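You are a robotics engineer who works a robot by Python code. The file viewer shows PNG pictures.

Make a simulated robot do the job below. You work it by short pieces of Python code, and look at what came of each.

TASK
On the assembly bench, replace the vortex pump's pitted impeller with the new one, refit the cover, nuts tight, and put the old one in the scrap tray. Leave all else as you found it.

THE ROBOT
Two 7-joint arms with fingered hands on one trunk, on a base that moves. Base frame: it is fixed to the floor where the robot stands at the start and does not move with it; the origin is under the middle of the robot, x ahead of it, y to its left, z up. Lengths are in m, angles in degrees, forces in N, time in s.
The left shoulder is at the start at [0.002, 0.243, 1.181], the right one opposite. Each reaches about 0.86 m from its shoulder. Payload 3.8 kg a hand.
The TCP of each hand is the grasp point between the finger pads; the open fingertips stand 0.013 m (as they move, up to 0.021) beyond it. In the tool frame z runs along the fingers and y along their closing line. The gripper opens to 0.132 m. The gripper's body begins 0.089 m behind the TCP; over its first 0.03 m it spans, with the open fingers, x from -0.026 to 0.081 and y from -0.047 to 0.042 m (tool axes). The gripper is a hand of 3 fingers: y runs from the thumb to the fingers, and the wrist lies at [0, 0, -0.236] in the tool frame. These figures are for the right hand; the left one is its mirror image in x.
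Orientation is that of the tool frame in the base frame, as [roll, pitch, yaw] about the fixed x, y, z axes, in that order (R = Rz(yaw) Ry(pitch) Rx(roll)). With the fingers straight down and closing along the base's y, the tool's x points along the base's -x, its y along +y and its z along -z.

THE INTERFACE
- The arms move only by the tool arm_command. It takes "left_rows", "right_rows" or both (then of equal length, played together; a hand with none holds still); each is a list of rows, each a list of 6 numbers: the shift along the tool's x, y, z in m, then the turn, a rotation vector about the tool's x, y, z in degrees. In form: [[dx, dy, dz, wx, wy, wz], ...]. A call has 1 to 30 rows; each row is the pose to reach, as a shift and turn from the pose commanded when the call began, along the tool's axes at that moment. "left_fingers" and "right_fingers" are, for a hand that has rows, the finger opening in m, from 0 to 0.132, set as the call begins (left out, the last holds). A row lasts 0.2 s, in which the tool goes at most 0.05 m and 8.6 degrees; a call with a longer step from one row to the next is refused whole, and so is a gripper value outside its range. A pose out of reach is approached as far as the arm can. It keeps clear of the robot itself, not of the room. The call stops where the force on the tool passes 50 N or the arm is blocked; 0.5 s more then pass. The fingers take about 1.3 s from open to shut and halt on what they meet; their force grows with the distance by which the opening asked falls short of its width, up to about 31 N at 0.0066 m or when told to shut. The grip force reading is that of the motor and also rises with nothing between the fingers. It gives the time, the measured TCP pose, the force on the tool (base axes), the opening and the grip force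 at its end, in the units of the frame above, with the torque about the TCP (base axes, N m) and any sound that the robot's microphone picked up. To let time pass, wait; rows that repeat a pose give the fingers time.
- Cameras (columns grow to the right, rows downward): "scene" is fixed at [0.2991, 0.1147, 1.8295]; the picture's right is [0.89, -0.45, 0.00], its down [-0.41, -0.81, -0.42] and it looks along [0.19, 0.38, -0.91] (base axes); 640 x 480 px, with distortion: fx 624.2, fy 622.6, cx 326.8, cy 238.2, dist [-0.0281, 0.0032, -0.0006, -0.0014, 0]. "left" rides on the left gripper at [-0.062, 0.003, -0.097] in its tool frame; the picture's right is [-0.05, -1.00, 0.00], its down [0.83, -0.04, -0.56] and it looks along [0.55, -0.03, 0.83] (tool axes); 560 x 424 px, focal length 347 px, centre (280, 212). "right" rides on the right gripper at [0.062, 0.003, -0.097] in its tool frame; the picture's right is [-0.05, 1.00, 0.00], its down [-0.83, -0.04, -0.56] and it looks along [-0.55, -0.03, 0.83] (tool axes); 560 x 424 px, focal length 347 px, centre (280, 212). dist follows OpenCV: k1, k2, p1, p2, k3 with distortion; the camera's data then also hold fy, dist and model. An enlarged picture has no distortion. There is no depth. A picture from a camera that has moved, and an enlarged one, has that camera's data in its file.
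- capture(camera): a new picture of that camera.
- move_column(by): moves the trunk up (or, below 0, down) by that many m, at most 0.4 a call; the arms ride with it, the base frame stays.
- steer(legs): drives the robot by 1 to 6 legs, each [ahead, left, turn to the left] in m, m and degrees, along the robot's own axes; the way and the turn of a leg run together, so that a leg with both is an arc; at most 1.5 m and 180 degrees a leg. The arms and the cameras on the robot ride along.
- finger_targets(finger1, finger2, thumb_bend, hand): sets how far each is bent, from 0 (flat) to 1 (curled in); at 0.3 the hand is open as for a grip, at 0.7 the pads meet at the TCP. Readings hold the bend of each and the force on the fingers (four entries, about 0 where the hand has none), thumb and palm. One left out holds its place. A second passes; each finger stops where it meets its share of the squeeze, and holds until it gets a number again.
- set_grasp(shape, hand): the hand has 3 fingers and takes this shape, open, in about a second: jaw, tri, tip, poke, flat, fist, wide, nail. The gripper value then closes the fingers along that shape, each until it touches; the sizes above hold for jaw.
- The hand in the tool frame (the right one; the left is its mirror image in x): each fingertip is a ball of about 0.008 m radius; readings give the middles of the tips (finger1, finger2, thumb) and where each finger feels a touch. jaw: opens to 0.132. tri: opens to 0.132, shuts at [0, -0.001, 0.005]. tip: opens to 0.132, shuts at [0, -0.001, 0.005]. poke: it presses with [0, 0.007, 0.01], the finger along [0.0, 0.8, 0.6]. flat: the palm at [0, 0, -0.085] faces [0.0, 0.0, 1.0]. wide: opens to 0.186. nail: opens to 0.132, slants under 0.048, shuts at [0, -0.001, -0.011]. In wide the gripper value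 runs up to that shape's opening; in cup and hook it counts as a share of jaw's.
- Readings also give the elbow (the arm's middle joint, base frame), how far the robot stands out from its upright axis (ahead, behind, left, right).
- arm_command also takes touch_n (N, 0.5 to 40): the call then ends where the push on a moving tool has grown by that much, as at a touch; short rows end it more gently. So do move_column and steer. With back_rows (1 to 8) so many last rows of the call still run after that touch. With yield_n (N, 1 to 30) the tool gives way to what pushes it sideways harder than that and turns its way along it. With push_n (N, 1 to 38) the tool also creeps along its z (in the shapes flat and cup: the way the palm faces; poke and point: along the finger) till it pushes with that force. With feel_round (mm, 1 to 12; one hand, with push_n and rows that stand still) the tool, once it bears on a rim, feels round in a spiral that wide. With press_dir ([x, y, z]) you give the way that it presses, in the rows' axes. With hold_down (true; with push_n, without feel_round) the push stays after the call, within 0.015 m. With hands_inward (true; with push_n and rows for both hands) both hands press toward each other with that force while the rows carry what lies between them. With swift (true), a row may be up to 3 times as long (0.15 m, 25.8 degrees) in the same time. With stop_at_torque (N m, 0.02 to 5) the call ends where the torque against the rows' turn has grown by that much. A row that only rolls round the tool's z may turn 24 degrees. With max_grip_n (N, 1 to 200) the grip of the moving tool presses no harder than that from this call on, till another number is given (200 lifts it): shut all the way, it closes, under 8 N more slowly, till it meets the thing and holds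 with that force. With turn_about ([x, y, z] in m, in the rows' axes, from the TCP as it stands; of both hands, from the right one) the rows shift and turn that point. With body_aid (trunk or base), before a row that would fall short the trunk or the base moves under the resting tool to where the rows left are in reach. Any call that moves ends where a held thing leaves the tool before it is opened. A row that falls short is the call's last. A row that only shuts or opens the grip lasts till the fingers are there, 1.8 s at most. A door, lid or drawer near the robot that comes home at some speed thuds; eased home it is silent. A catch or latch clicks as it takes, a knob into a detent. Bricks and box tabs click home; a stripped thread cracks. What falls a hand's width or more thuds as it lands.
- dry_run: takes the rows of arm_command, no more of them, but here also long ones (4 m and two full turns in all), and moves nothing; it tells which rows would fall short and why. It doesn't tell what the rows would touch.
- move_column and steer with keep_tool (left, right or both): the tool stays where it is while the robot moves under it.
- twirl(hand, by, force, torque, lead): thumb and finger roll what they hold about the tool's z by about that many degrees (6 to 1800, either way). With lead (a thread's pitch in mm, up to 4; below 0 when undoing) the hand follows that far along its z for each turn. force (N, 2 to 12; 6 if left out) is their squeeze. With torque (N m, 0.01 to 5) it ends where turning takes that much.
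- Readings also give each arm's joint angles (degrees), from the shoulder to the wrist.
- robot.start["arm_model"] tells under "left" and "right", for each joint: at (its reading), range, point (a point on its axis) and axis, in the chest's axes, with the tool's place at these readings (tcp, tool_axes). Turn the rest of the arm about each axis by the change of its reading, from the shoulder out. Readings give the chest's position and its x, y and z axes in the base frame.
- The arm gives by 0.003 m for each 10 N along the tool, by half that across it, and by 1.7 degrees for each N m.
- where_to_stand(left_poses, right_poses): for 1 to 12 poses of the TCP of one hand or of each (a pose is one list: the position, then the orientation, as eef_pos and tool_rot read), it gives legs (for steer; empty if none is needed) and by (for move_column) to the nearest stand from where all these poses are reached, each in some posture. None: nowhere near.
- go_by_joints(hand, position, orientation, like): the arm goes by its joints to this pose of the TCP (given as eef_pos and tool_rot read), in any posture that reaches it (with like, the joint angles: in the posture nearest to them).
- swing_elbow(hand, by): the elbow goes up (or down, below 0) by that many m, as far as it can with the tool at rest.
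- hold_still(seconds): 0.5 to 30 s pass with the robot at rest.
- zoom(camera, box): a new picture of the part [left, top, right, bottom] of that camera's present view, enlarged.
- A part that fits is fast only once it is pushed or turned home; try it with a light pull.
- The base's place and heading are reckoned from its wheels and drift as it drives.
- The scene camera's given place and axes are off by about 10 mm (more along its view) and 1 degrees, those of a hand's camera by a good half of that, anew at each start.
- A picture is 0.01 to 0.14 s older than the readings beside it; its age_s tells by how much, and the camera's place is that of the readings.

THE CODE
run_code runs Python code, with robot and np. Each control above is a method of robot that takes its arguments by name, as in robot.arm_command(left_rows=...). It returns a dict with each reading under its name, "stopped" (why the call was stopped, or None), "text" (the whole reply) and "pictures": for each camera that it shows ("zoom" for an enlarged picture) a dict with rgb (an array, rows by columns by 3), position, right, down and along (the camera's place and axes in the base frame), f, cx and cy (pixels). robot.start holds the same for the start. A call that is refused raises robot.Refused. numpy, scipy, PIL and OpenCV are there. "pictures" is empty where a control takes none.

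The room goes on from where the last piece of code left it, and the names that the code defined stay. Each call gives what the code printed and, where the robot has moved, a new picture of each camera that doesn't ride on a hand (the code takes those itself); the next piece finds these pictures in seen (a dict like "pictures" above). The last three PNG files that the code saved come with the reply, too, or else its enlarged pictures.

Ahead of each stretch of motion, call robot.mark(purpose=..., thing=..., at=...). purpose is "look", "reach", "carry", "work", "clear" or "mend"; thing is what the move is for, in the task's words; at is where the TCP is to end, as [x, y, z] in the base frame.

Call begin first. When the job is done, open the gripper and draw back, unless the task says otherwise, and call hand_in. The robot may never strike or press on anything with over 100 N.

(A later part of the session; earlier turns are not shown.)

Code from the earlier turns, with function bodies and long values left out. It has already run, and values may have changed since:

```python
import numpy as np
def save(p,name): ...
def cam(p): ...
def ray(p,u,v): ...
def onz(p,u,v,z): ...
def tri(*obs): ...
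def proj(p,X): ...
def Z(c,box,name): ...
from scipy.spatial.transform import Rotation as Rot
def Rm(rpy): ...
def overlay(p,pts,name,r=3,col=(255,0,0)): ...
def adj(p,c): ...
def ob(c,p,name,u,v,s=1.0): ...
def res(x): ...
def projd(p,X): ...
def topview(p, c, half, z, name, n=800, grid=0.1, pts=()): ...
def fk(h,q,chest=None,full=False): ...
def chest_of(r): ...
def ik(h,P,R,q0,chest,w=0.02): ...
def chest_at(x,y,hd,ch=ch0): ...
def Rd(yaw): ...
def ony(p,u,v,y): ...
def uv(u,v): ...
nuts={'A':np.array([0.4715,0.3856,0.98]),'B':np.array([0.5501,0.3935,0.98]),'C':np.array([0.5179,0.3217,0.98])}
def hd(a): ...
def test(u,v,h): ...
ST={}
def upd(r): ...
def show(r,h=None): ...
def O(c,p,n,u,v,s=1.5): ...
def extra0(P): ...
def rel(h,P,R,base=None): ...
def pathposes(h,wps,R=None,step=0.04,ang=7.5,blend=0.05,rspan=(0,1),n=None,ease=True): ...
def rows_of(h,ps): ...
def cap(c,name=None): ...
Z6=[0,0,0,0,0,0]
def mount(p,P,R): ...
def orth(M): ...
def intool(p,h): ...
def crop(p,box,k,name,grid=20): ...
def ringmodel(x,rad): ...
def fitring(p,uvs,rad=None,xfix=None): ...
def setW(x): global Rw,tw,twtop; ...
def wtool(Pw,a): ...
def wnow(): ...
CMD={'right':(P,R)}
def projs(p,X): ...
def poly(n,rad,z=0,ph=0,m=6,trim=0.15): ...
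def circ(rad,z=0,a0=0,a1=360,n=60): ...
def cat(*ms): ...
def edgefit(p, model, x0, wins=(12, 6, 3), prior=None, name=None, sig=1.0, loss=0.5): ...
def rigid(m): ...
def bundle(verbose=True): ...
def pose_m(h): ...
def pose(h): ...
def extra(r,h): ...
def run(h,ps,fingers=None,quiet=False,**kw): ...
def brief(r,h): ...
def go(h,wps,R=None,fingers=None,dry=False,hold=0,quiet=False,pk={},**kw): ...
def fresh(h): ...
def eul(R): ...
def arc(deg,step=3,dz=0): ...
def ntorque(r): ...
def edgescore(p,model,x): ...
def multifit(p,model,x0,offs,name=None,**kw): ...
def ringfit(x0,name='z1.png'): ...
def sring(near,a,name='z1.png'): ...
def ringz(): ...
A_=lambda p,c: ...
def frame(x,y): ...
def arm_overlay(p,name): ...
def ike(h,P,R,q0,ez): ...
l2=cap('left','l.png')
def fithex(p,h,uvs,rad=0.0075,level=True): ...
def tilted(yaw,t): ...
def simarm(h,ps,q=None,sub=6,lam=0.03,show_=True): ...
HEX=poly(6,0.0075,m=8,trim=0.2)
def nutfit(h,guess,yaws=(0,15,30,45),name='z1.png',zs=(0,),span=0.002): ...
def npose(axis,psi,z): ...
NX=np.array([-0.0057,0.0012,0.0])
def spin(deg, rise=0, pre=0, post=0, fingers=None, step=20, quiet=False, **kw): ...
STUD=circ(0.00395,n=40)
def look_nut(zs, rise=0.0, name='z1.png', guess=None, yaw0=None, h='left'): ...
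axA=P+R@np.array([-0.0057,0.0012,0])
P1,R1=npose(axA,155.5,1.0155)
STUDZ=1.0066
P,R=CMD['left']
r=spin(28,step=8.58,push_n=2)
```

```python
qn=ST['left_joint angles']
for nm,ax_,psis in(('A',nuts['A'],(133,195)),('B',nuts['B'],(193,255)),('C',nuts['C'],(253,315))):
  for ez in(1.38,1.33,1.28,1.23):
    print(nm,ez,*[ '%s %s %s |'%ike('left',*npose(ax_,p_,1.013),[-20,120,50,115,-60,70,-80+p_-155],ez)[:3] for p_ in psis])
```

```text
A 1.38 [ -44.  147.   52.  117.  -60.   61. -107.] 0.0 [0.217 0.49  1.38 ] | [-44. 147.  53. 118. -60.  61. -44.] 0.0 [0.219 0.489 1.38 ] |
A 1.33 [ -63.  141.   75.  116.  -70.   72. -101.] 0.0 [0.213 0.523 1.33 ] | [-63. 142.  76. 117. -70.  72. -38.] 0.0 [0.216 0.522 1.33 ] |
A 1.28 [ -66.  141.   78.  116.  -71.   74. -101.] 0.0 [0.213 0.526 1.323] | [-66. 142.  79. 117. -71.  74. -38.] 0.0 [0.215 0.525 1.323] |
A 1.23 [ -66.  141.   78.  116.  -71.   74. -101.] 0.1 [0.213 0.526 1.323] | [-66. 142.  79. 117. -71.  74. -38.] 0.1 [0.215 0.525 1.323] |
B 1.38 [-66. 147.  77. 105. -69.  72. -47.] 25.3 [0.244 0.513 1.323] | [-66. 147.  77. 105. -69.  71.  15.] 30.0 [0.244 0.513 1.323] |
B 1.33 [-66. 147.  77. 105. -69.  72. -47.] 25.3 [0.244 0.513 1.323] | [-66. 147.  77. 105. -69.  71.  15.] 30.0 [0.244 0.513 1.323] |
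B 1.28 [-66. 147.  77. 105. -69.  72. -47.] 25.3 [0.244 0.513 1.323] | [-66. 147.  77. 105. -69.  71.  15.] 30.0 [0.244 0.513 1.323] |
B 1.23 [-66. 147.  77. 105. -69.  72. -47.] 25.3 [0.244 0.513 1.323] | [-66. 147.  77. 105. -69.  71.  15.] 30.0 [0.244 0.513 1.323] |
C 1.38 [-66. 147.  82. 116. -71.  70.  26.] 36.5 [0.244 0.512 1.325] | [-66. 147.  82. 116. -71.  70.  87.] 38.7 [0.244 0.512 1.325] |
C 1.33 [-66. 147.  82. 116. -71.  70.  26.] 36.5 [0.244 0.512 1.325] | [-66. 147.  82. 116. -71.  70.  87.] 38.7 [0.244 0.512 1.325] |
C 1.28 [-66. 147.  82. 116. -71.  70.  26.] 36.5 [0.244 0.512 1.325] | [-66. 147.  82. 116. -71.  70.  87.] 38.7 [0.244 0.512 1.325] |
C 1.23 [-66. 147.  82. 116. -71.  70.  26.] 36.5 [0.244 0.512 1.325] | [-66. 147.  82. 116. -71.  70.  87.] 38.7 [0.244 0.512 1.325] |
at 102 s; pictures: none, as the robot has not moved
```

```python
for nm,ax_,psis in(('A',nuts['A'],(133,195)),('B',nuts['B'],(193,255)),('C',nuts['C'],(253,315)),('C',nuts['C'],(73,135))):
  for ez in(1.38,1.32,1.26):
    print(nm,ez,*[ '%s %s %s |'%ike('left',*npose(ax_,p_,1.013),[110,35,-110,115,-70,70,-80+p_-155],ez)[:3] for p_ in psis])
Pq=np.array([0.44,0.45,1.10]); Rq=Rd(170)
qa=ike('left',Pq,Rq,qn,1.40)[0]; qb=ike('left',Pq,Rq,[110,35,-110,115,-70,70,-70],1.33)[0]; print(qa,qb)
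for t in np.linspace(0,1,9):
    P,R,pts=fk('left',qa+(qb-qa)*t,chest_of(ST),True); print(round(t,2),P.round(3),'dev',round(np.linalg.norm(P-Pq),3),'elbow',pts[3].round(3),'z axis',R[:,2].round(2))
```

```text
A 1.38 [ 130.   73. -123.  125.  -68.   62. -100.] 0.0 [0.233 0.518 1.38 ] | [ 130.   73. -122.  126.  -68.   62.  -37.] 0.0 [0.235 0.518 1.38 ] |
A 1.32 [109.  78. -97. 125. -75.  75. -95.] 0.0 [0.228 0.55  1.32 ] | [109.  77. -96. 126. -75.  75. -32.] 0.0 [0.231 0.549 1.32 ] |
A 1.26 [ 88.  77. -71. 125. -79.  87. -92.] 0.0 [0.23  0.567 1.26 ] | [ 89.  76. -71. 126. -79.  87. -29.] 0.0 [0.234 0.566 1.26 ] |
B 1.38 [ 127.   62. -122.  109.  -61.   61.  -47.] 0.0 [0.292 0.491 1.38 ] | [ 127.   61. -122.  108.  -61.   61.   15.] 0.0 [0.298 0.488 1.38 ] |
B 1.32 [110.  67. -98. 109. -72.  75. -41.] 0.0 [0.287 0.528 1.32 ] | [110.  66. -98. 108. -72.  75.  21.] 0.0 [0.293 0.525 1.32 ] |
B 1.26 [ 93.  66. -76. 109. -80.  87. -38.] 0.0 [0.289 0.546 1.26 ] | [ 93.  65. -76. 108. -80.  87.  24.] 0.0 [0.294 0.543 1.26 ] |
C 1.38 [ 126.   59. -114.  119.  -66.   62.   29.] 0.0 [0.306 0.482 1.38 ] | [ 126.   59. -114.  117.  -65.   62.   90.] 0.0 [0.308 0.481 1.38 ] |
C 1.32 [110.  62. -93. 119. -74.  75.  34.] 0.0 [0.308 0.516 1.32 ] | [110.  62. -93. 118. -74.  75.  95.] 0.0 [0.31  0.515 1.32 ] |
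C 1.26 [ 94.  61. -74. 119. -80.  87.  37.] 0.0 [0.314 0.532 1.26 ] | [ 95.  61. -74. 118. -80.  87.  98.] 0.0 [0.315 0.531 1.26 ] |
C 1.38 [ 126.   61. -115.  118.  -66.   62. -153.] 0.0 [0.301 0.486 1.38 ] | [ 126.   61. -114.  119.  -66.   62.  -90.] 0.0 [0.299 0.488 1.38 ] |
C 1.32 [ 110.   64.  -94.  118.  -74.   75. -148.] 0.0 [0.302 0.52  1.32 ] | [109.  64. -93. 120. -74.  75. -85.] 0.0 [0.3   0.521 1.32 ] |
C 1.26 [  94.   63.  -74.  118.  -80.   87. -145.] 0.0 [0.306 0.536 1.26 ] | [ 94.  63. -74. 120. -80.  87. -82.] 0.0 [0.305 0.537 1.26 ] |
[-26. 138.  40. 110. -50.  74. -87.] [113.  90. -90. 118. -66.  89. -74.]
0.0 [0.44  0.447 1.1  ] dev 0.003 elbow [0.149 0.494 1.399] z axis [ 0.   -0.01 -1.  ]
0.12 [0.411 0.497 1.126] dev 0.061 elbow [0.098 0.497 1.396] z axis [ 0.07  0.03 -1.  ]
0.25 [0.387 0.527 1.133] dev 0.099 elbow [0.058 0.507 1.376] z axis [ 0.13  0.01 -0.99]
0.38 [0.375 0.538 1.126] dev 0.112 elbow [0.037 0.521 1.346] z axis [ 0.17 -0.04 -0.98]
0.5 [0.379 0.533 1.111] dev 0.103 elbow [0.038 0.538 1.316] z axis [ 0.19 -0.11 -0.98]
0.62 [0.395 0.514 1.097] dev 0.078 elbow [0.057 0.554 1.294] z axis [ 0.17 -0.16 -0.97]
0.75 [0.414 0.488 1.09 ] dev 0.048 elbow [0.089 0.565 1.288] z axis [ 0.12 -0.18 -0.98]
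0.88 [0.43  0.464 1.09 ] dev 0.02 elbow [0.126 0.566 1.3  ] z axis [ 0.06 -0.13 -0.99]
1.0 [0.438 0.449 1.1  ] dev 0.002 elbow [0.159 0.557 1.329] z axis [-0.   -0.01 -1.  ]
at 102 s; pictures: none, as the robot has not moved
```

```python
CMD['left']=None; P,R=pose('left')
Ph,Rh=npose(nuts['A'],133,1.07)
robot.mark(purpose='mend',thing='nut',at=list(map(float,Ph)))
r=run('left',[(P,R)]+pathposes('left',[P+[0,0,0.02],[0.452,0.395,1.075]],Rd(180),rspan=(0.3,1),step=0.03),fingers=0.016)
qa=np.array(ST['left_joint angles']); qb=ike('left',Ph,Rh,[110,75,-100,120,-70,78,-95],1.335)[0]; print(qa,qb)
for t in np.linspace(0,1,9):
    P,R,pts=fk('left',qa+(qb-qa)*t,chest_of(ST),True); print(round(t,2),P.round(3),'elbow',pts[3].round(3))
```

```text
stopped: None | t 105.7
 pos [0.4524, 0.3948, 1.074] rot [-179.8, 0.0, -179.8] F [-0.7, 0.9, 0.9] T [0.02, -0.03, 0.0] w 0.0168 gf 0.1 ff [0.0, 0.0, 0.0, 0.0, 0.1, 0.0] q [-39.8, 140.4, 56.4, 114.3, -56.0, 72.3, -64.0]
[-39.8 140.4  56.4 114.3 -56.   72.3 -64. ] [113.  80. -91. 123. -68.  82. -97.]
0.0 [0.454 0.395 1.074] elbow [0.183 0.5   1.384]
0.12 [0.429 0.463 1.106] elbow [0.121 0.503 1.391]
0.25 [0.404 0.504 1.119] elbow [0.071 0.513 1.373]
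0.38 [0.393 0.518 1.111] elbow [0.045 0.529 1.338]
0.5 [0.401 0.507 1.094] elbow [0.047 0.548 1.301]
0.62 [0.422 0.476 1.077] elbow [0.075 0.566 1.275]
0.75 [0.445 0.434 1.068] elbow [0.122 0.575 1.27 ]
0.88 [0.459 0.397 1.065] elbow [0.173 0.57  1.291]
1.0 [0.462 0.38  1.071] elbow [0.214 0.548 1.336]
at 106 s; pictures: scene
```

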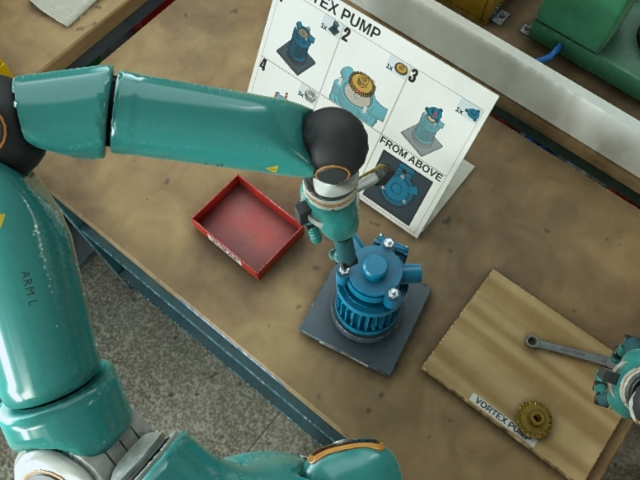

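```python
r=upd(robot.go_by_joints(hand='left',position=list(map(float,Ph)),orientation=list(map(float,eul(Rh))),like=list(map(float,qb)))); brief(r,'left'); print(r['left_elbow'])
CMD['left']=(Ph,Rh) if r['stopped'] is None else None
if r['stopped'] is None:
    P1,R1=npose(nuts['A']+[-0.002,0,0],133,1.02)
    r=go('left',[P1],R1,fingers=0.014,pk=dict(step=0.025)); print(P1)
    o=look_nut(r['left_eef_pos'][2]-STUDZ)
```

```text
stopped: None | t 112.3
 pos [0.4602, 0.3779, 1.0831] rot [178.8, 0.5, 133.3] F [0.0, -0.4, -0.2] T [0.03, 0.01, 0.0] w 0.0169 gf 0.0 ff [0.0, 0.0, 0.0, 0.1, 0.1, 0.1] q [110.2, 80.5, -84.7, 123.5, -68.2, 85.3, -95.7]
[0.2101, 0.5504, 1.3284]
stopped: None | t 114.8
 pos [0.4582, 0.377, 1.0334] rot [178.1, 0.8, 133.2] F [-0.3, 0.9, -0.4] T [0.0, -0.01, 0.01] w 0.0137 gf 0.1 ff [0.0, 0.1, 0.0, 0.0, 0.0, 0.1] q [106.3, 80.1, -88.6, 127.4, -75.1, 78.8, -93.3]
[0.4605 0.3787 1.02  ]
axis [-0.0064  0.0033] stud above nut 1.8 mm yaw 30.6 e 0.28
at 115 s; pictures: scene, z1.png
```

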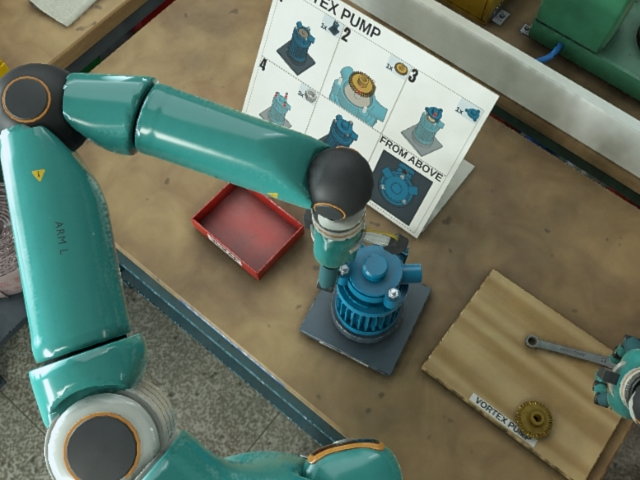

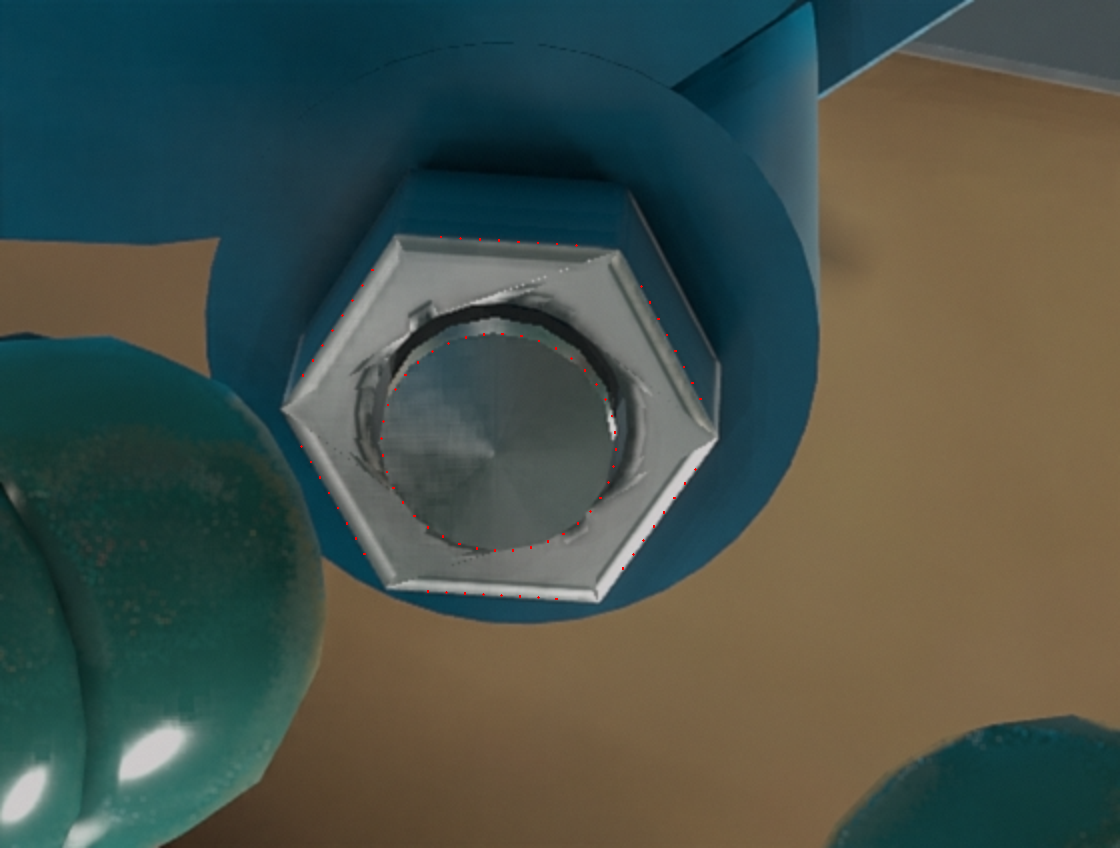

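```python
f=fresh('left'); print(f[0],eul(f[1]))
print('\n'.join(l for l in r['text'].split('\n') if not l.startswith('right')))
print(robot.dry_run(left_rows=[Z6])['text'])
print(robot.dry_run(left_rows=[[0,0,0.01,0,0,0],[0,0,0.02,0,0,0]])['text'])
```

```text
[0.4602 0.3786 1.034 ] [178.06   0.81 133.12]
time: 114.8
left_eef_pos: [0.4582, 0.377, 1.0334]
left_tool_rot: [178.1, 0.8, 133.2]
left_wrist_force: [-0.3, 0.9, -0.4]
left_ft_torque: [0.0, -0.01, 0.01]
left_grip_width: 0.0137
left_grasp_force: 0.1
left_shape: tip
left_bend: [0.66, 0.66, 0.66]
left_finger forces: [0.0, 0.1, 0.0, 0.0, 0.0, 0.1]
left_fingertips: [[-0.012, 0.0147, 0.0058], [0.0124, 0.0143, 0.0049], [-0.0003, -0.0159, 0.0041]]
left_joint angles: [106.3, 80.1, -88.6, 127.4, -75.1, 78.8, -93.3]
left_elbow: [0.2157, 0.5536, 1.317]
left joints allow a turn about the tool's z of: [80.0, -270.0]
trunk travel left (down, up): [-0.484, -0.003]
robot x, y, heading: [0.2227, 0.0298, 23.2]
stands out: [0.552, 0.28, 0.554, 0.453]
chest position: [0.2059, 0.0256, 1.1856]
chest axes: [[0.9118, 0.3956, -0.1103], [-0.398, 0.9174, 0.0], [0.1012, 0.0439, 0.9939]]
stops so far: 1
every row is in reach
left fingertips at the last pose, as now bent (base frame): [[0.479, 0.38, 1.028], [0.462, 0.397, 1.029], [0.448, 0.367, 1.029]]
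every row is in reach
left fingertips at the last pose, as now bent (base frame): [[0.479, 0.38, 1.008], [0.463, 0.398, 1.009], [0.448, 0.368, 1.009]]
at 115 s; pictures: scene
```

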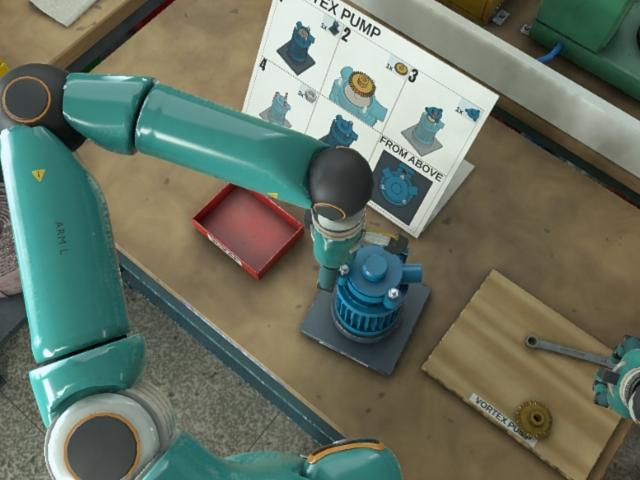

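```python
def sync(h):
    f=fresh(h); p,R=pose_m(h); CMD[h]=((p+f[0])/2,orth(R+f[1]))
sync('left'); P,R=CMD['left']
axA=P+R@np.array([o[0][0],o[0][1],P[2]-STUDZ]); print(axA)
robot.mark(purpose='reach',thing='nut',at=list(map(float,npose(axA,133,1.013)[0])))
P1,R1=npose(axA,133,1.017)
r=go('left',[P1],R1,pk=dict(step=0.008)); print(P1,r['chest position'],r['chest axes'][0])
o=look_nut(r['left_eef_pos'][2]-STUDZ,yaw0=30)
```

```text
[0.4669 0.3757 1.0068]
stopped: None | t 116.0
 pos [0.4636, 0.3791, 1.0171] rot [179.4, 0.1, 132.7] F [0.3, 0.0, 0.1] T [0.0, 0.02, 0.03] w 0.0137 gf 0.0 ff [0.0, 0.0, 0.1, 0.0, 0.0, 0.0] q [104.2, 78.4, -89.4, 125.8, -76.1, 78.1, -94.4]
[0.4621 0.3791 1.017 ] [0.2058, 0.0256, 1.1856] [0.9118, 0.3956, -0.1102]
axis [-0.0034  0.0006] stud above nut 3.7 mm yaw 34.0 e 0.39
at 116 s; pictures: scene, z1.png
```

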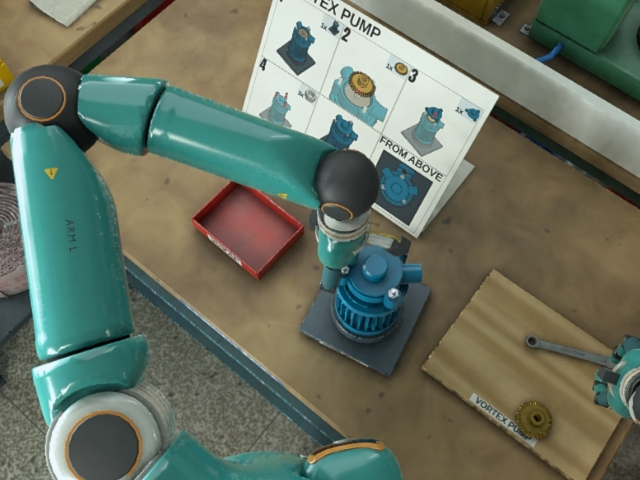

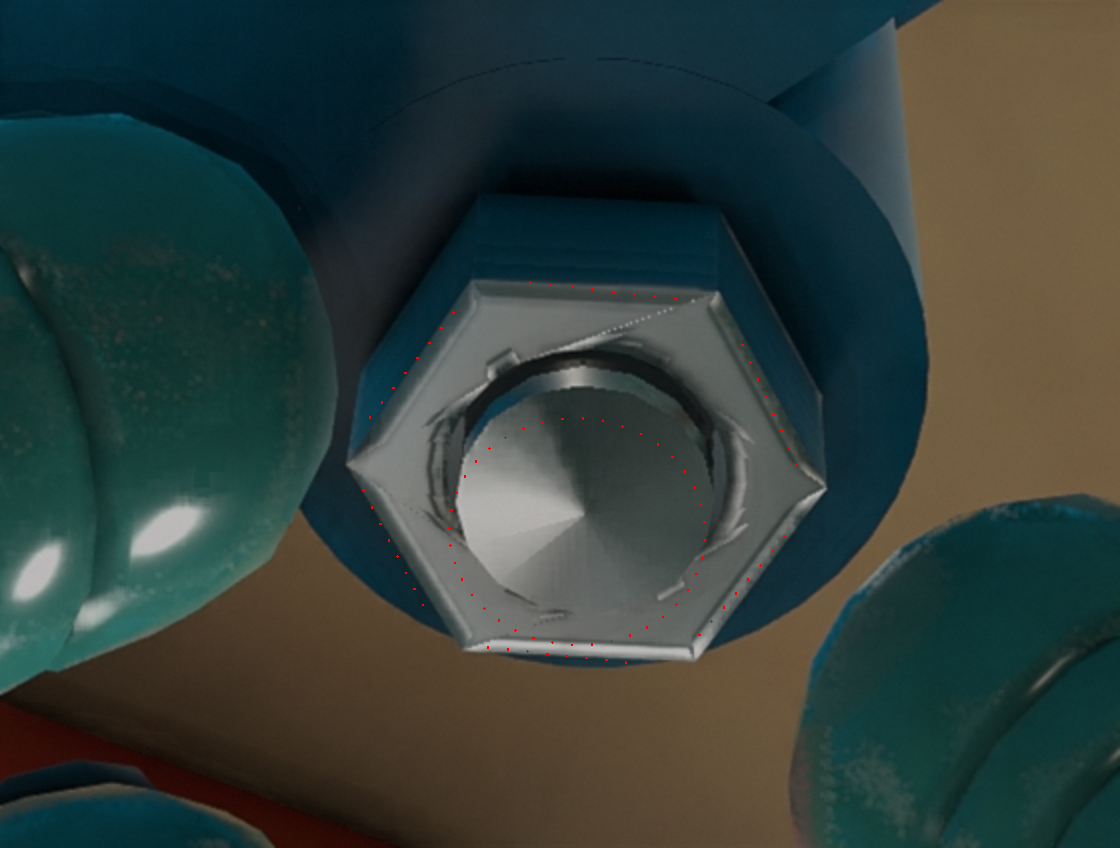

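```python
def tmid(r):
    t=r.get('left_touch')
    if not t or t[0] is None or t[2] is None: return None
    return (np.array(t[0])+np.array(t[2]))/2,np.linalg.norm((np.array(t[0])-np.array(t[2]))[:2]),t[0][2],t[2][2]
def zsync():
    P,R=CMD['left']; P=P.copy(); P[2]=ST['left_eef_pos'][2]-0.0003*ST['left_wrist_force'][2]; CMD['left']=(P,R)
def yaw_of(R): return np.degrees(np.arctan2(R[1,0],R[0,0]))
def stroke(deg,grip=6,push=2,rise=0.0002,**kw):
    if push: kw['push_n']=push
    r=spin(deg,rise=rise,pre=3,fingers=0.0,step=8.58,max_grip_n=grip,quiet=True,**kw); zsync()
    m=tmid(r); f=r['left_finger forces']
    print('  t%.0f z %.4f yaw %.0f F %s T %.2f ff %.1f/%.1f w %.4f'%(r['time'],r['left_eef_pos'][2],r['left_tool_rot'][2]%360,r['left_wrist_force'],r['left_ft_torque'][2],f[0],f[4],r['left_grip_width']),'mid',None if m is None else (m[0].round(4),round(m[1],4),m[2],m[3]),r['stopped'] or ''); extra(r,'zz')
    return r
def back(axis,psi,z,lift=0.002,opening=0.013,step=21):
    P,R=CMD['left']; y0=yaw_of(R); d=(psi-y0+180)%360-180; n=int(np.ceil(abs(d)/step)); c0=P+R@NX
    ps=[(P,R)]
    for k in range(1,n+1): ps.append(npose(c0+(axis-c0)*min(1,2*k/n),y0+d*k/n,max(z,P[2])+lift if k<n else z+lift*0.6))
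    ps.append(npose(axis,psi,z))
    r=run('left',ps,fingers=opening,swift=True,quiet=True)
    if r['stopped']: print('  back:',r['stopped'])
    return r
robot.mark(purpose='work',thing='nut',at=list(map(float,npose(axA,133,1.013)[0])))
axA=axA+R1@np.array([0.0012,-0.0008,0]); zA=1.0132
r=run('left',[npose(axA,133,zA)]*2,quiet=True); print(r['left_eef_pos'],r['left_wrist_force'])
for k in range(2):
    r=stroke(61); l7=Z('left',[215,130,345,230],'z%d.png'%(k+2))
    if r['stopped']: break
    r=back(axA,133,zA); print('back',r['time'],r['left_eef_pos'],r['left_tool_rot'],r['left_wrist_force'],r['left_grip_width'])
    o=look_nut(r['left_eef_pos'][2]-STUDZ,rise=0.0012,yaw0=30)
```

```text
[0.4609, 0.3781, 1.0143] [-0.3, 0.4, 0.6]
  t120 z 1.0168 yaw 194 F [-0.7, -0.5, 2.3] T -0.02 ff 2.9/5.2 w 0.0000 mid (array([-0.006 ,  0.    ,  0.0113]), np.float64(0.0134), 0.0116, 0.0111) 
back 121.6 [0.4607, 0.3809, 1.0131] [179.6, 0.1, 132.9] [0.5, 0.3, -0.7] 0.0139
axis [-0.0073  0.0013] stud above nut 1.8 mm yaw 17.5 e 0.33
  t125 z 1.0141 yaw 194 F [-2.4, -2.4, 0.4] T -0.03 ff 1.4/6.7 w 0.0011 mid (array([-0.0068,  0.0001,  0.0091]), np.float64(0.0137), 0.0071, 0.0111) 
back 126.5 [0.4587, 0.381, 1.0136] [179.7, 0.1, 132.8] [-0.1, 0.1, 3.4] 0.013
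axis [-0.008   0.0011] stud above nut 1.7 mm yaw 46.8 e 0.26
at 126 s; pictures: scene, z2.png, z3.png, z1.png
```

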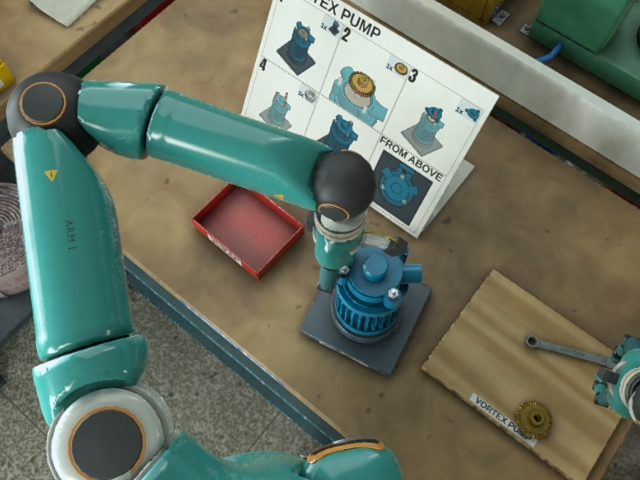

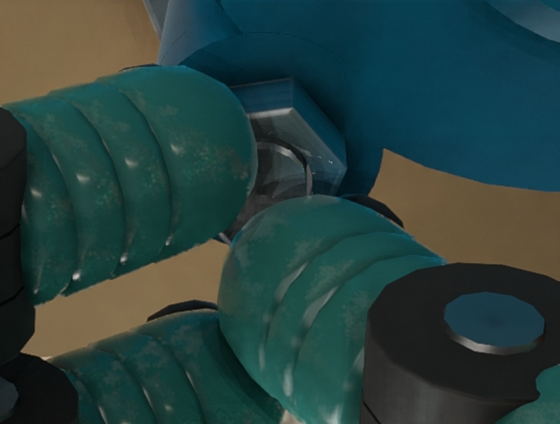

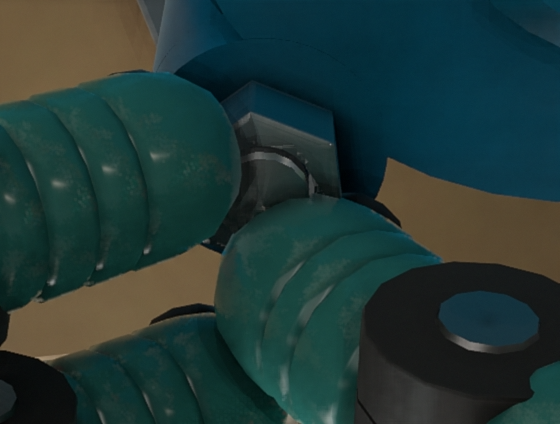

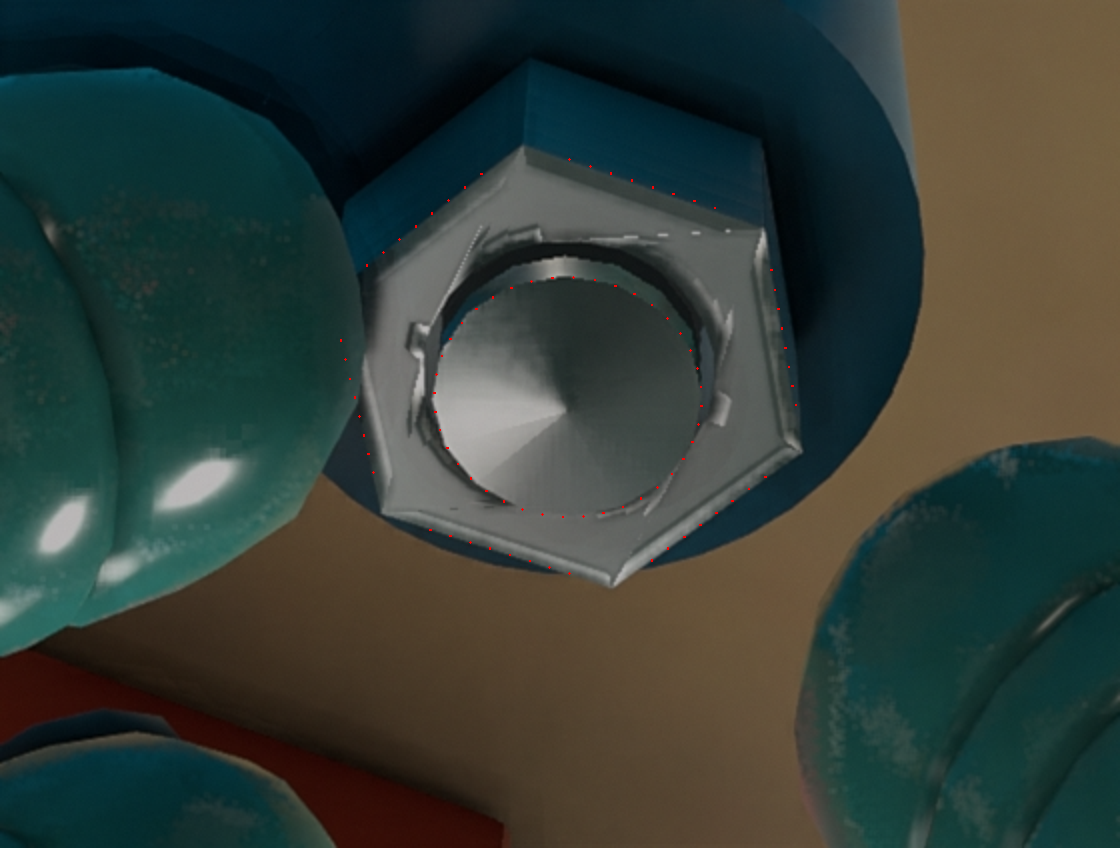

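```python
sync('left'); P,R=CMD['left']; axA=P+R@np.array([o[0][0]+0.0007,o[0][1],0]); print(axA)
NX=np.array([-0.006,0.0,0.0])
# flats' normal along tool y when the nut's yaw in the tool is 0 (mod 60): now 46.8 at psi 133
psi0=133+(60-o[2]); print(psi0)
robot.mark(purpose='mend',thing='nut',at=list(map(float,npose(axA,psi0,1.001)[0])))
r=go('left',[P+[0,0,0.008],npose(axA,psi0,1.027)[0]],Rd(psi0),pk=dict(step=0.006))
r=upd(robot.set_grasp(shape='nail',hand='left'))
P,R=CMD['left']
r=run('left',[(P,R)]*2,fingers=0.021,quiet=True)
r=go('left',[npose(axA,psi0,1.003)[0]],R,pk=dict(step=0.008)); print(r['left_fingertips'],r.get('left_touch'))
o=look_nut(r['left_eef_pos'][2]-STUDZ,rise=0.0013)
l7=Z('left',[195,140,365,270],'z2.png')
```

```text
[0.4649 0.3767 1.0132]
146.19565027291387
stopped: None | t 127.6
 pos [0.4601, 0.3785, 1.0248] rot [179.9, -0.1, 146.2] F [0.8, 0.0, 0.9] T [0.0, 0.0, -0.02] w 0.0125 gf 0.1 ff [0.0, 0.0, 0.0, 0.1, 0.0, 0.0] q [101.4, 78.5, -84.6, 125.4, -75.1, 81.1, -80.9]
stopped: None | t 133.1
 pos [0.4617, 0.379, 1.0021] rot [-180.0, -0.1, 146.3] F [0.5, -0.3, 0.4] T [0.0, -0.02, -0.02] w 0.0215 gf 0.1 ff [0.0, 0.0, 0.0, 0.0, 0.0, 0.0] q [98.6, 77.6, -85.7, 125.7, -78.4, 78.9, -80.2]
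[[-0.0118, 0.0183, -0.0111], [0.0121, 0.0194, -0.0117], [0.0002, -0.0203, -0.0118]] None
axis [-0.0051 -0.0003] stud above nut 1.6 mm yaw 1.0 e 0.29
at 133 s; pictures: scene, z1.png, z2.png
```

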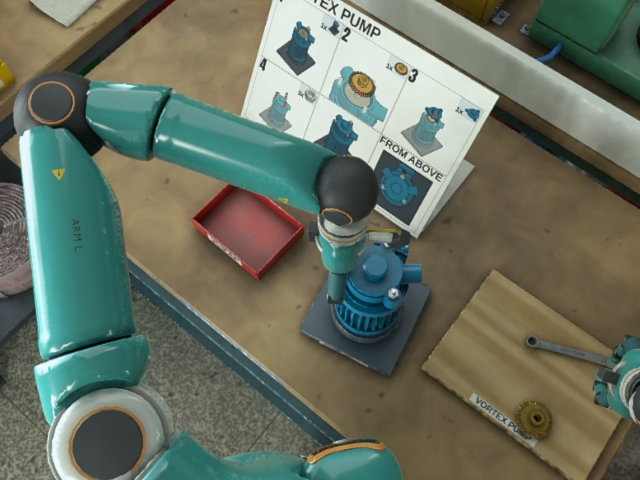

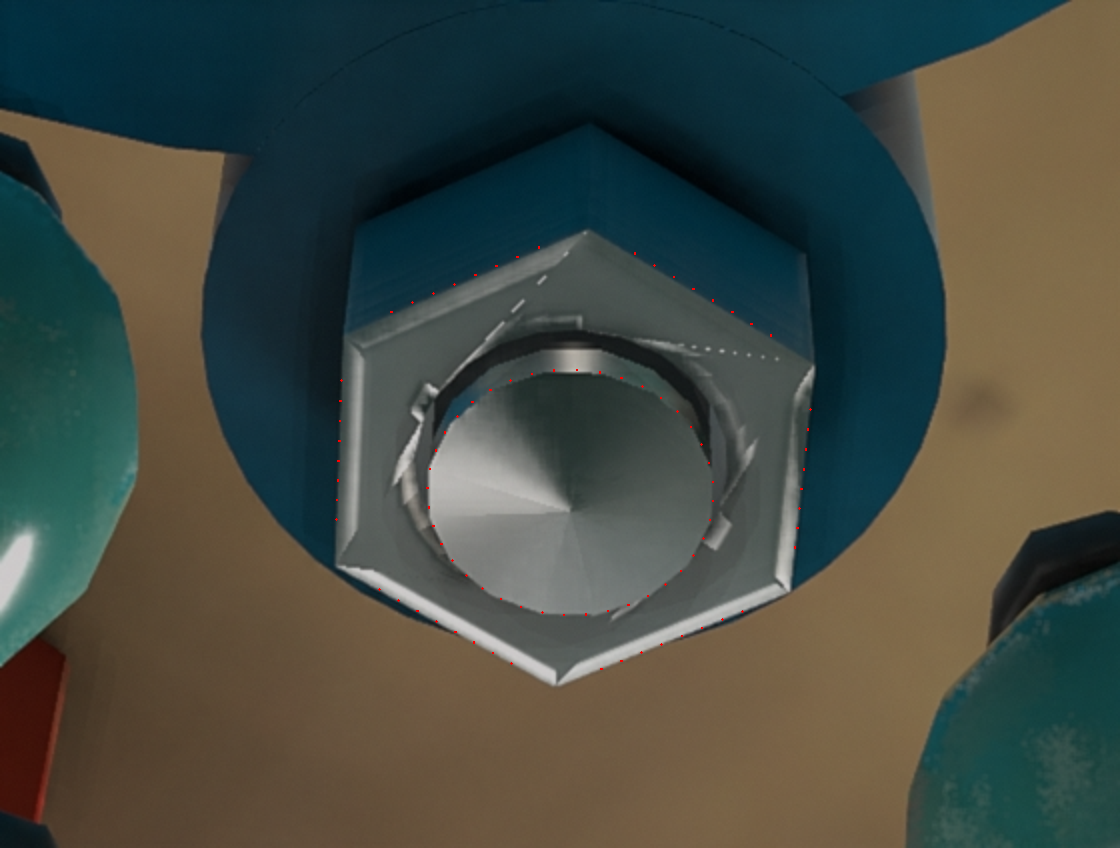

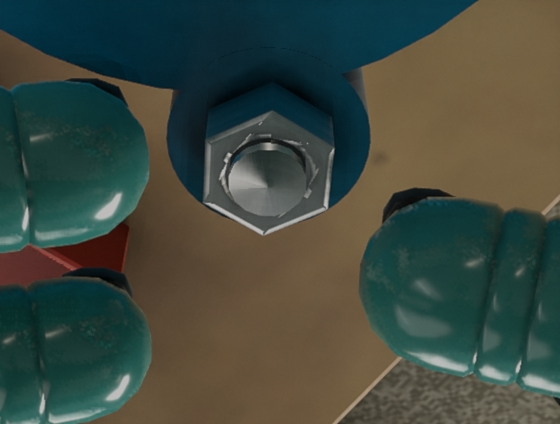

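```python
robot.mark(purpose='work',thing='nut',at=list(map(float,npose(axA,psi0,1.001)[0])))
axA=axA+R@np.array([0.0006,-0.0003,0]); zA=1.0015
r=run('left',[npose(axA,psi0,zA)]*4,fingers=0.0,max_grip_n=6); print(r['left_fingertips'],r.get('left_touch'),r['left_bend'])
l7=Z('left',[215,140,345,240],'z2.png')
```

```text
stopped: None | t 134.4
 pos [0.4616, 0.3798, 1.0] rot [-180.0, -0.1, 146.3] F [0.6, 0.9, 0.9] T [-0.01, 0.01, 0.01] w 0.0053 gf 5.5 ff [2.1, 0.0, 0.1, 0.1, 0.7, 0.1] q [98.4, 77.5, -85.8, 125.7, -78.6, 78.7, -80.1]
  > left_mean force [0.18, 0.51, 0.64]
[[-0.0115, 0.0115, -0.0113], [0.012, 0.0057, -0.0111], [0.0006, -0.0137, -0.0118]] [[-0.0096, 0.0052, -0.0057], None, [-0.0051, -0.0072, -0.0032]] [0.73, 0.76, 0.57]
at 134 s; pictures: scene, z2.png
```

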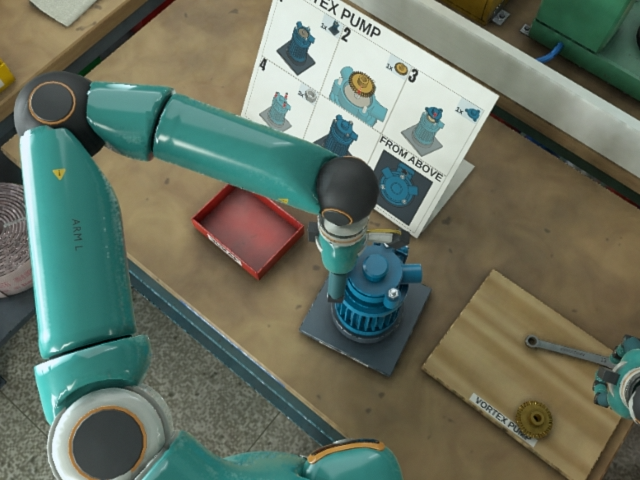

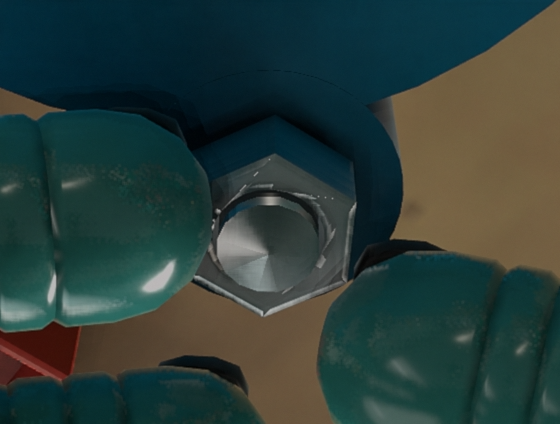

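```python
NX=np.array([-0.0065,-0.0005,0.0])
r=spin(55,rise=-0.0005,step=8.58,max_grip_n=7); l7=Z('left',[215,140,345,240],'z2.png')
P,R=CMD['left']; axA=P+R@NX; zA=P[2]
if r['stopped'] is None:
    r=back(axA,135,zA,lift=0.001,opening=0.018); print('back',r['time'],r['left_eef_pos'],r['left_tool_rot'],r['left_wrist_force'],r['left_grip_width'])
    o=look_nut(r['left_eef_pos'][2]-STUDZ,rise=0.0015)
```

```text
stopped: None | t 136.2
 pos [0.4604, 0.3731, 1.0007] rot [179.7, 0.0, -158.6] F [-2.4, 1.3, 5.4] T [0.03, -0.03, -0.01] w 0.0036 gf 6.8 ff [9.0, 0.0, 0.0, 0.0, 6.7, 0.0] q [101.8, 76.9, -89.5, 126.6, -78.1, 77.0, -23.8]
[[-0.0123, 0.0112, -0.0092], [0.0118, 0.0049, -0.0119], [0.0002, -0.013, -0.0121]] [[-0.0078, 0.0057, -0.004], None, [-0.0054, -0.0071, -0.0025]]
back 139.1 [0.4622, 0.3815, 0.9989] [180.0, -0.1, 135.1] [-0.3, -0.4, 0.2] 0.0181
axis [-0.0061 -0.0003] stud above nut 1.7 mm yaw 58.2 e 0.47
at 139 s; pictures: scene, z2.png, z1.png
```

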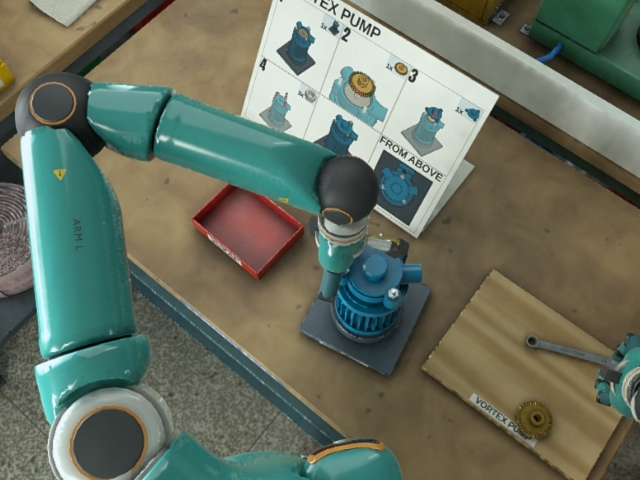

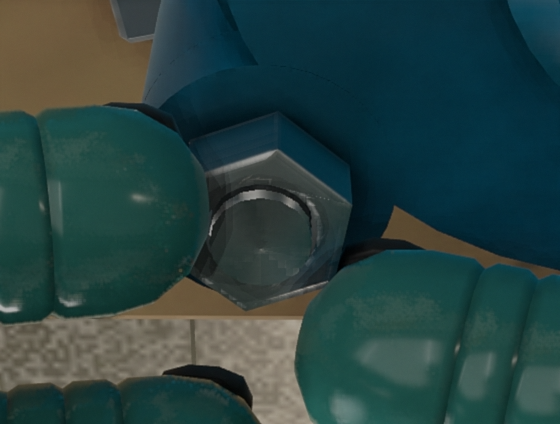

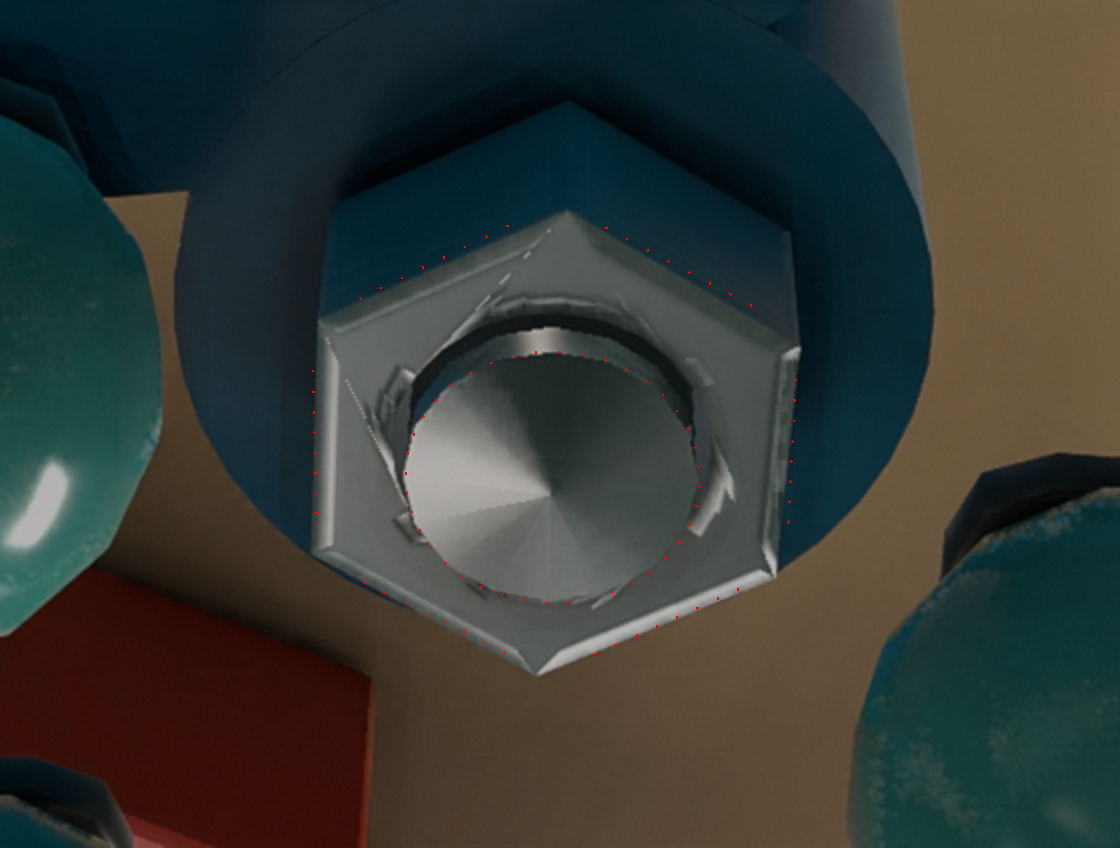

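```python
import io,contextlib
NUT0=1.0047   # nut top when seated, by the left camera's reckoning
def see_nut(ztop,name=None,yaw0=None,guess=None,span=0.0015,free_z=False):
    g=np.array([NX[0],NX[1],ztop]) if guess is None else np.r_[guess,ztop]
    u,v=proj(intool(l2,'left'),g)
    p=robot.zoom(camera='left',box=[u-47,v-35.5,u+47,v+35.5])['pictures']['zoom']; q=intool(p,'left')
    def model(x):
        R=Rot.from_euler('z',x[3]).as_matrix(); return x[:3]+HEX[0]@R.T,HEX[1]@R.T
    yaws=(0,15,30,45) if yaw0 is None else (yaw0-10,yaw0+10)
    offs=[np.array([a,b,0,np.radians(y)]) for a in(-span,0,span) for b in(-span,0,span) for y in yaws]
    x,e=multifit(q,model,np.r_[g,0],offs,wins=(14,7,3),prior=lambda x:np.array([(x[2]-ztop)*(300 if free_z else 2e4)]),name=name)
    return x[:3],(np.degrees(x[3])+30)%60-30,p
class N: pass
def cycle(s,sign=1,deg=66,grip=7,look=True,name=None,pull=0.0,swift=True):
    # s: axis, z (commanded), zt (wanted reading), psi (start of stroke), rise, turned
    kw=dict(swift=True,step=22.1,post=1) if swift else dict(step=8.58)
    r=spin(sign*deg,rise=sign*0.0002+pull+s.ff*sign,pre=3,fingers=0.0,max_grip_n=grip,quiet=True,**kw)
    m=tmid(r); f=r['left_finger forces']
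    msg='t%.0f z%.4f F%s T%.2f ff%.1f/%.1f %s'%(r['time'],r['left_eef_pos'][2],r['left_wrist_force'],r['left_ft_torque'][2],f[0],f[4],'-' if m is None else 'mid(%.1f,%.1f) zt %.1f/%.1f'%(m[0][0]*1e3,m[0][1]*1e3,m[2]*1e3,m[3]*1e3))
    if r['stopped']: print(msg,r['stopped']); return False
    extra(r,'zz')
    s.rise+=sign*0.00125/6; s.z+=sign*0.00125/6
    r=back(s.axis,s.psi,s.z,lift=0.0005,opening=0.018,step=22.1)
    if r['stopped']: print(msg); return False
    zm=r['left_eef_pos'][2]
    x,yw,p=see_nut(zm-NUT0-s.rise,name=name,yaw0=None); s.last=p
    s.turned+=sign*60-(yw-s.yw); s.yw=yw
    e=x-np.array([NX[0],NX[1],0]); e[2]=0
    s.axis=s.axis+CMD['left'][1]@(np.clip(e,-0.002,0.002)*0.5); s.z+=0.4*np.clip(s.zt+s.rise-zm,-0.003,0.003)
    print(msg,'| back z%.4f F%.1f nut(%.1f,%.1f) yaw %.0f turned %.0f'%(zm,r['left_wrist_force'][2],x[0]*1e3,x[1]*1e3,yw,s.turned))
    return True
NX=np.array([-0.0062,-0.0003,0.0])
sA=N(); sA.axis=axA.copy(); sA.z=zA; sA.zt=0.9987; sA.psi=135; sA.rise=0.00056; sA.turned=162; sA.yw=0; sA.ff=-0.0008
for k in range(6):
    if not cycle(sA,name='z1.png'): break
```

```text
t141 z1.0000 F[-0.8, -2.7, 2.1] T-0.01 ff5.5/7.8 mid(-7.0,-0.4) zt -3.5/-3.9 | back z0.9996 F0.8 nut(-6.7,1.0) yaw 3 turned 219
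t146 z0.9989 F[-2.4, -1.5, 3.2] T-0.03 ff6.0/7.0 mid(-6.6,0.0) zt -3.7/-4.3 | back z0.9968 F-0.9 nut(-7.3,-0.7) yaw 13 turned 269
t151 z0.9960 F[-9.0, -3.5, 3.0] T-0.01 ff6.9/16.5 mid(-8.9,2.9) zt -1.8/-9.6 | back z1.0012 F0.9 nut(-3.5,0.7) yaw 4 turned 338
t158 z1.0016 F[1.0, 1.0, 0.5] T-0.02 ff6.7/5.3 mid(-6.6,-0.3) zt -3.8/-1.7 | back z1.0015 F-0.3 nut(-5.3,1.2) yaw 2 turned 400
t162 z1.0015 F[1.0, -3.1, 2.8] T-0.02 ff5.5/8.3 mid(-6.0,-0.3) zt -3.6/-4.6 | back z1.0011 F0.1 nut(-6.3,-0.2) yaw 4 turned 458
t167 z0.9998 F[-1.7, -4.0, 3.0] T-0.05 ff5.0/8.2 mid(-6.6,-0.4) zt -3.4/-3.8 | back z1.0007 F0.3 nut(-6.0,0.4) yaw 6 turned 516
at 171 s; pictures: scene, z1.png
```

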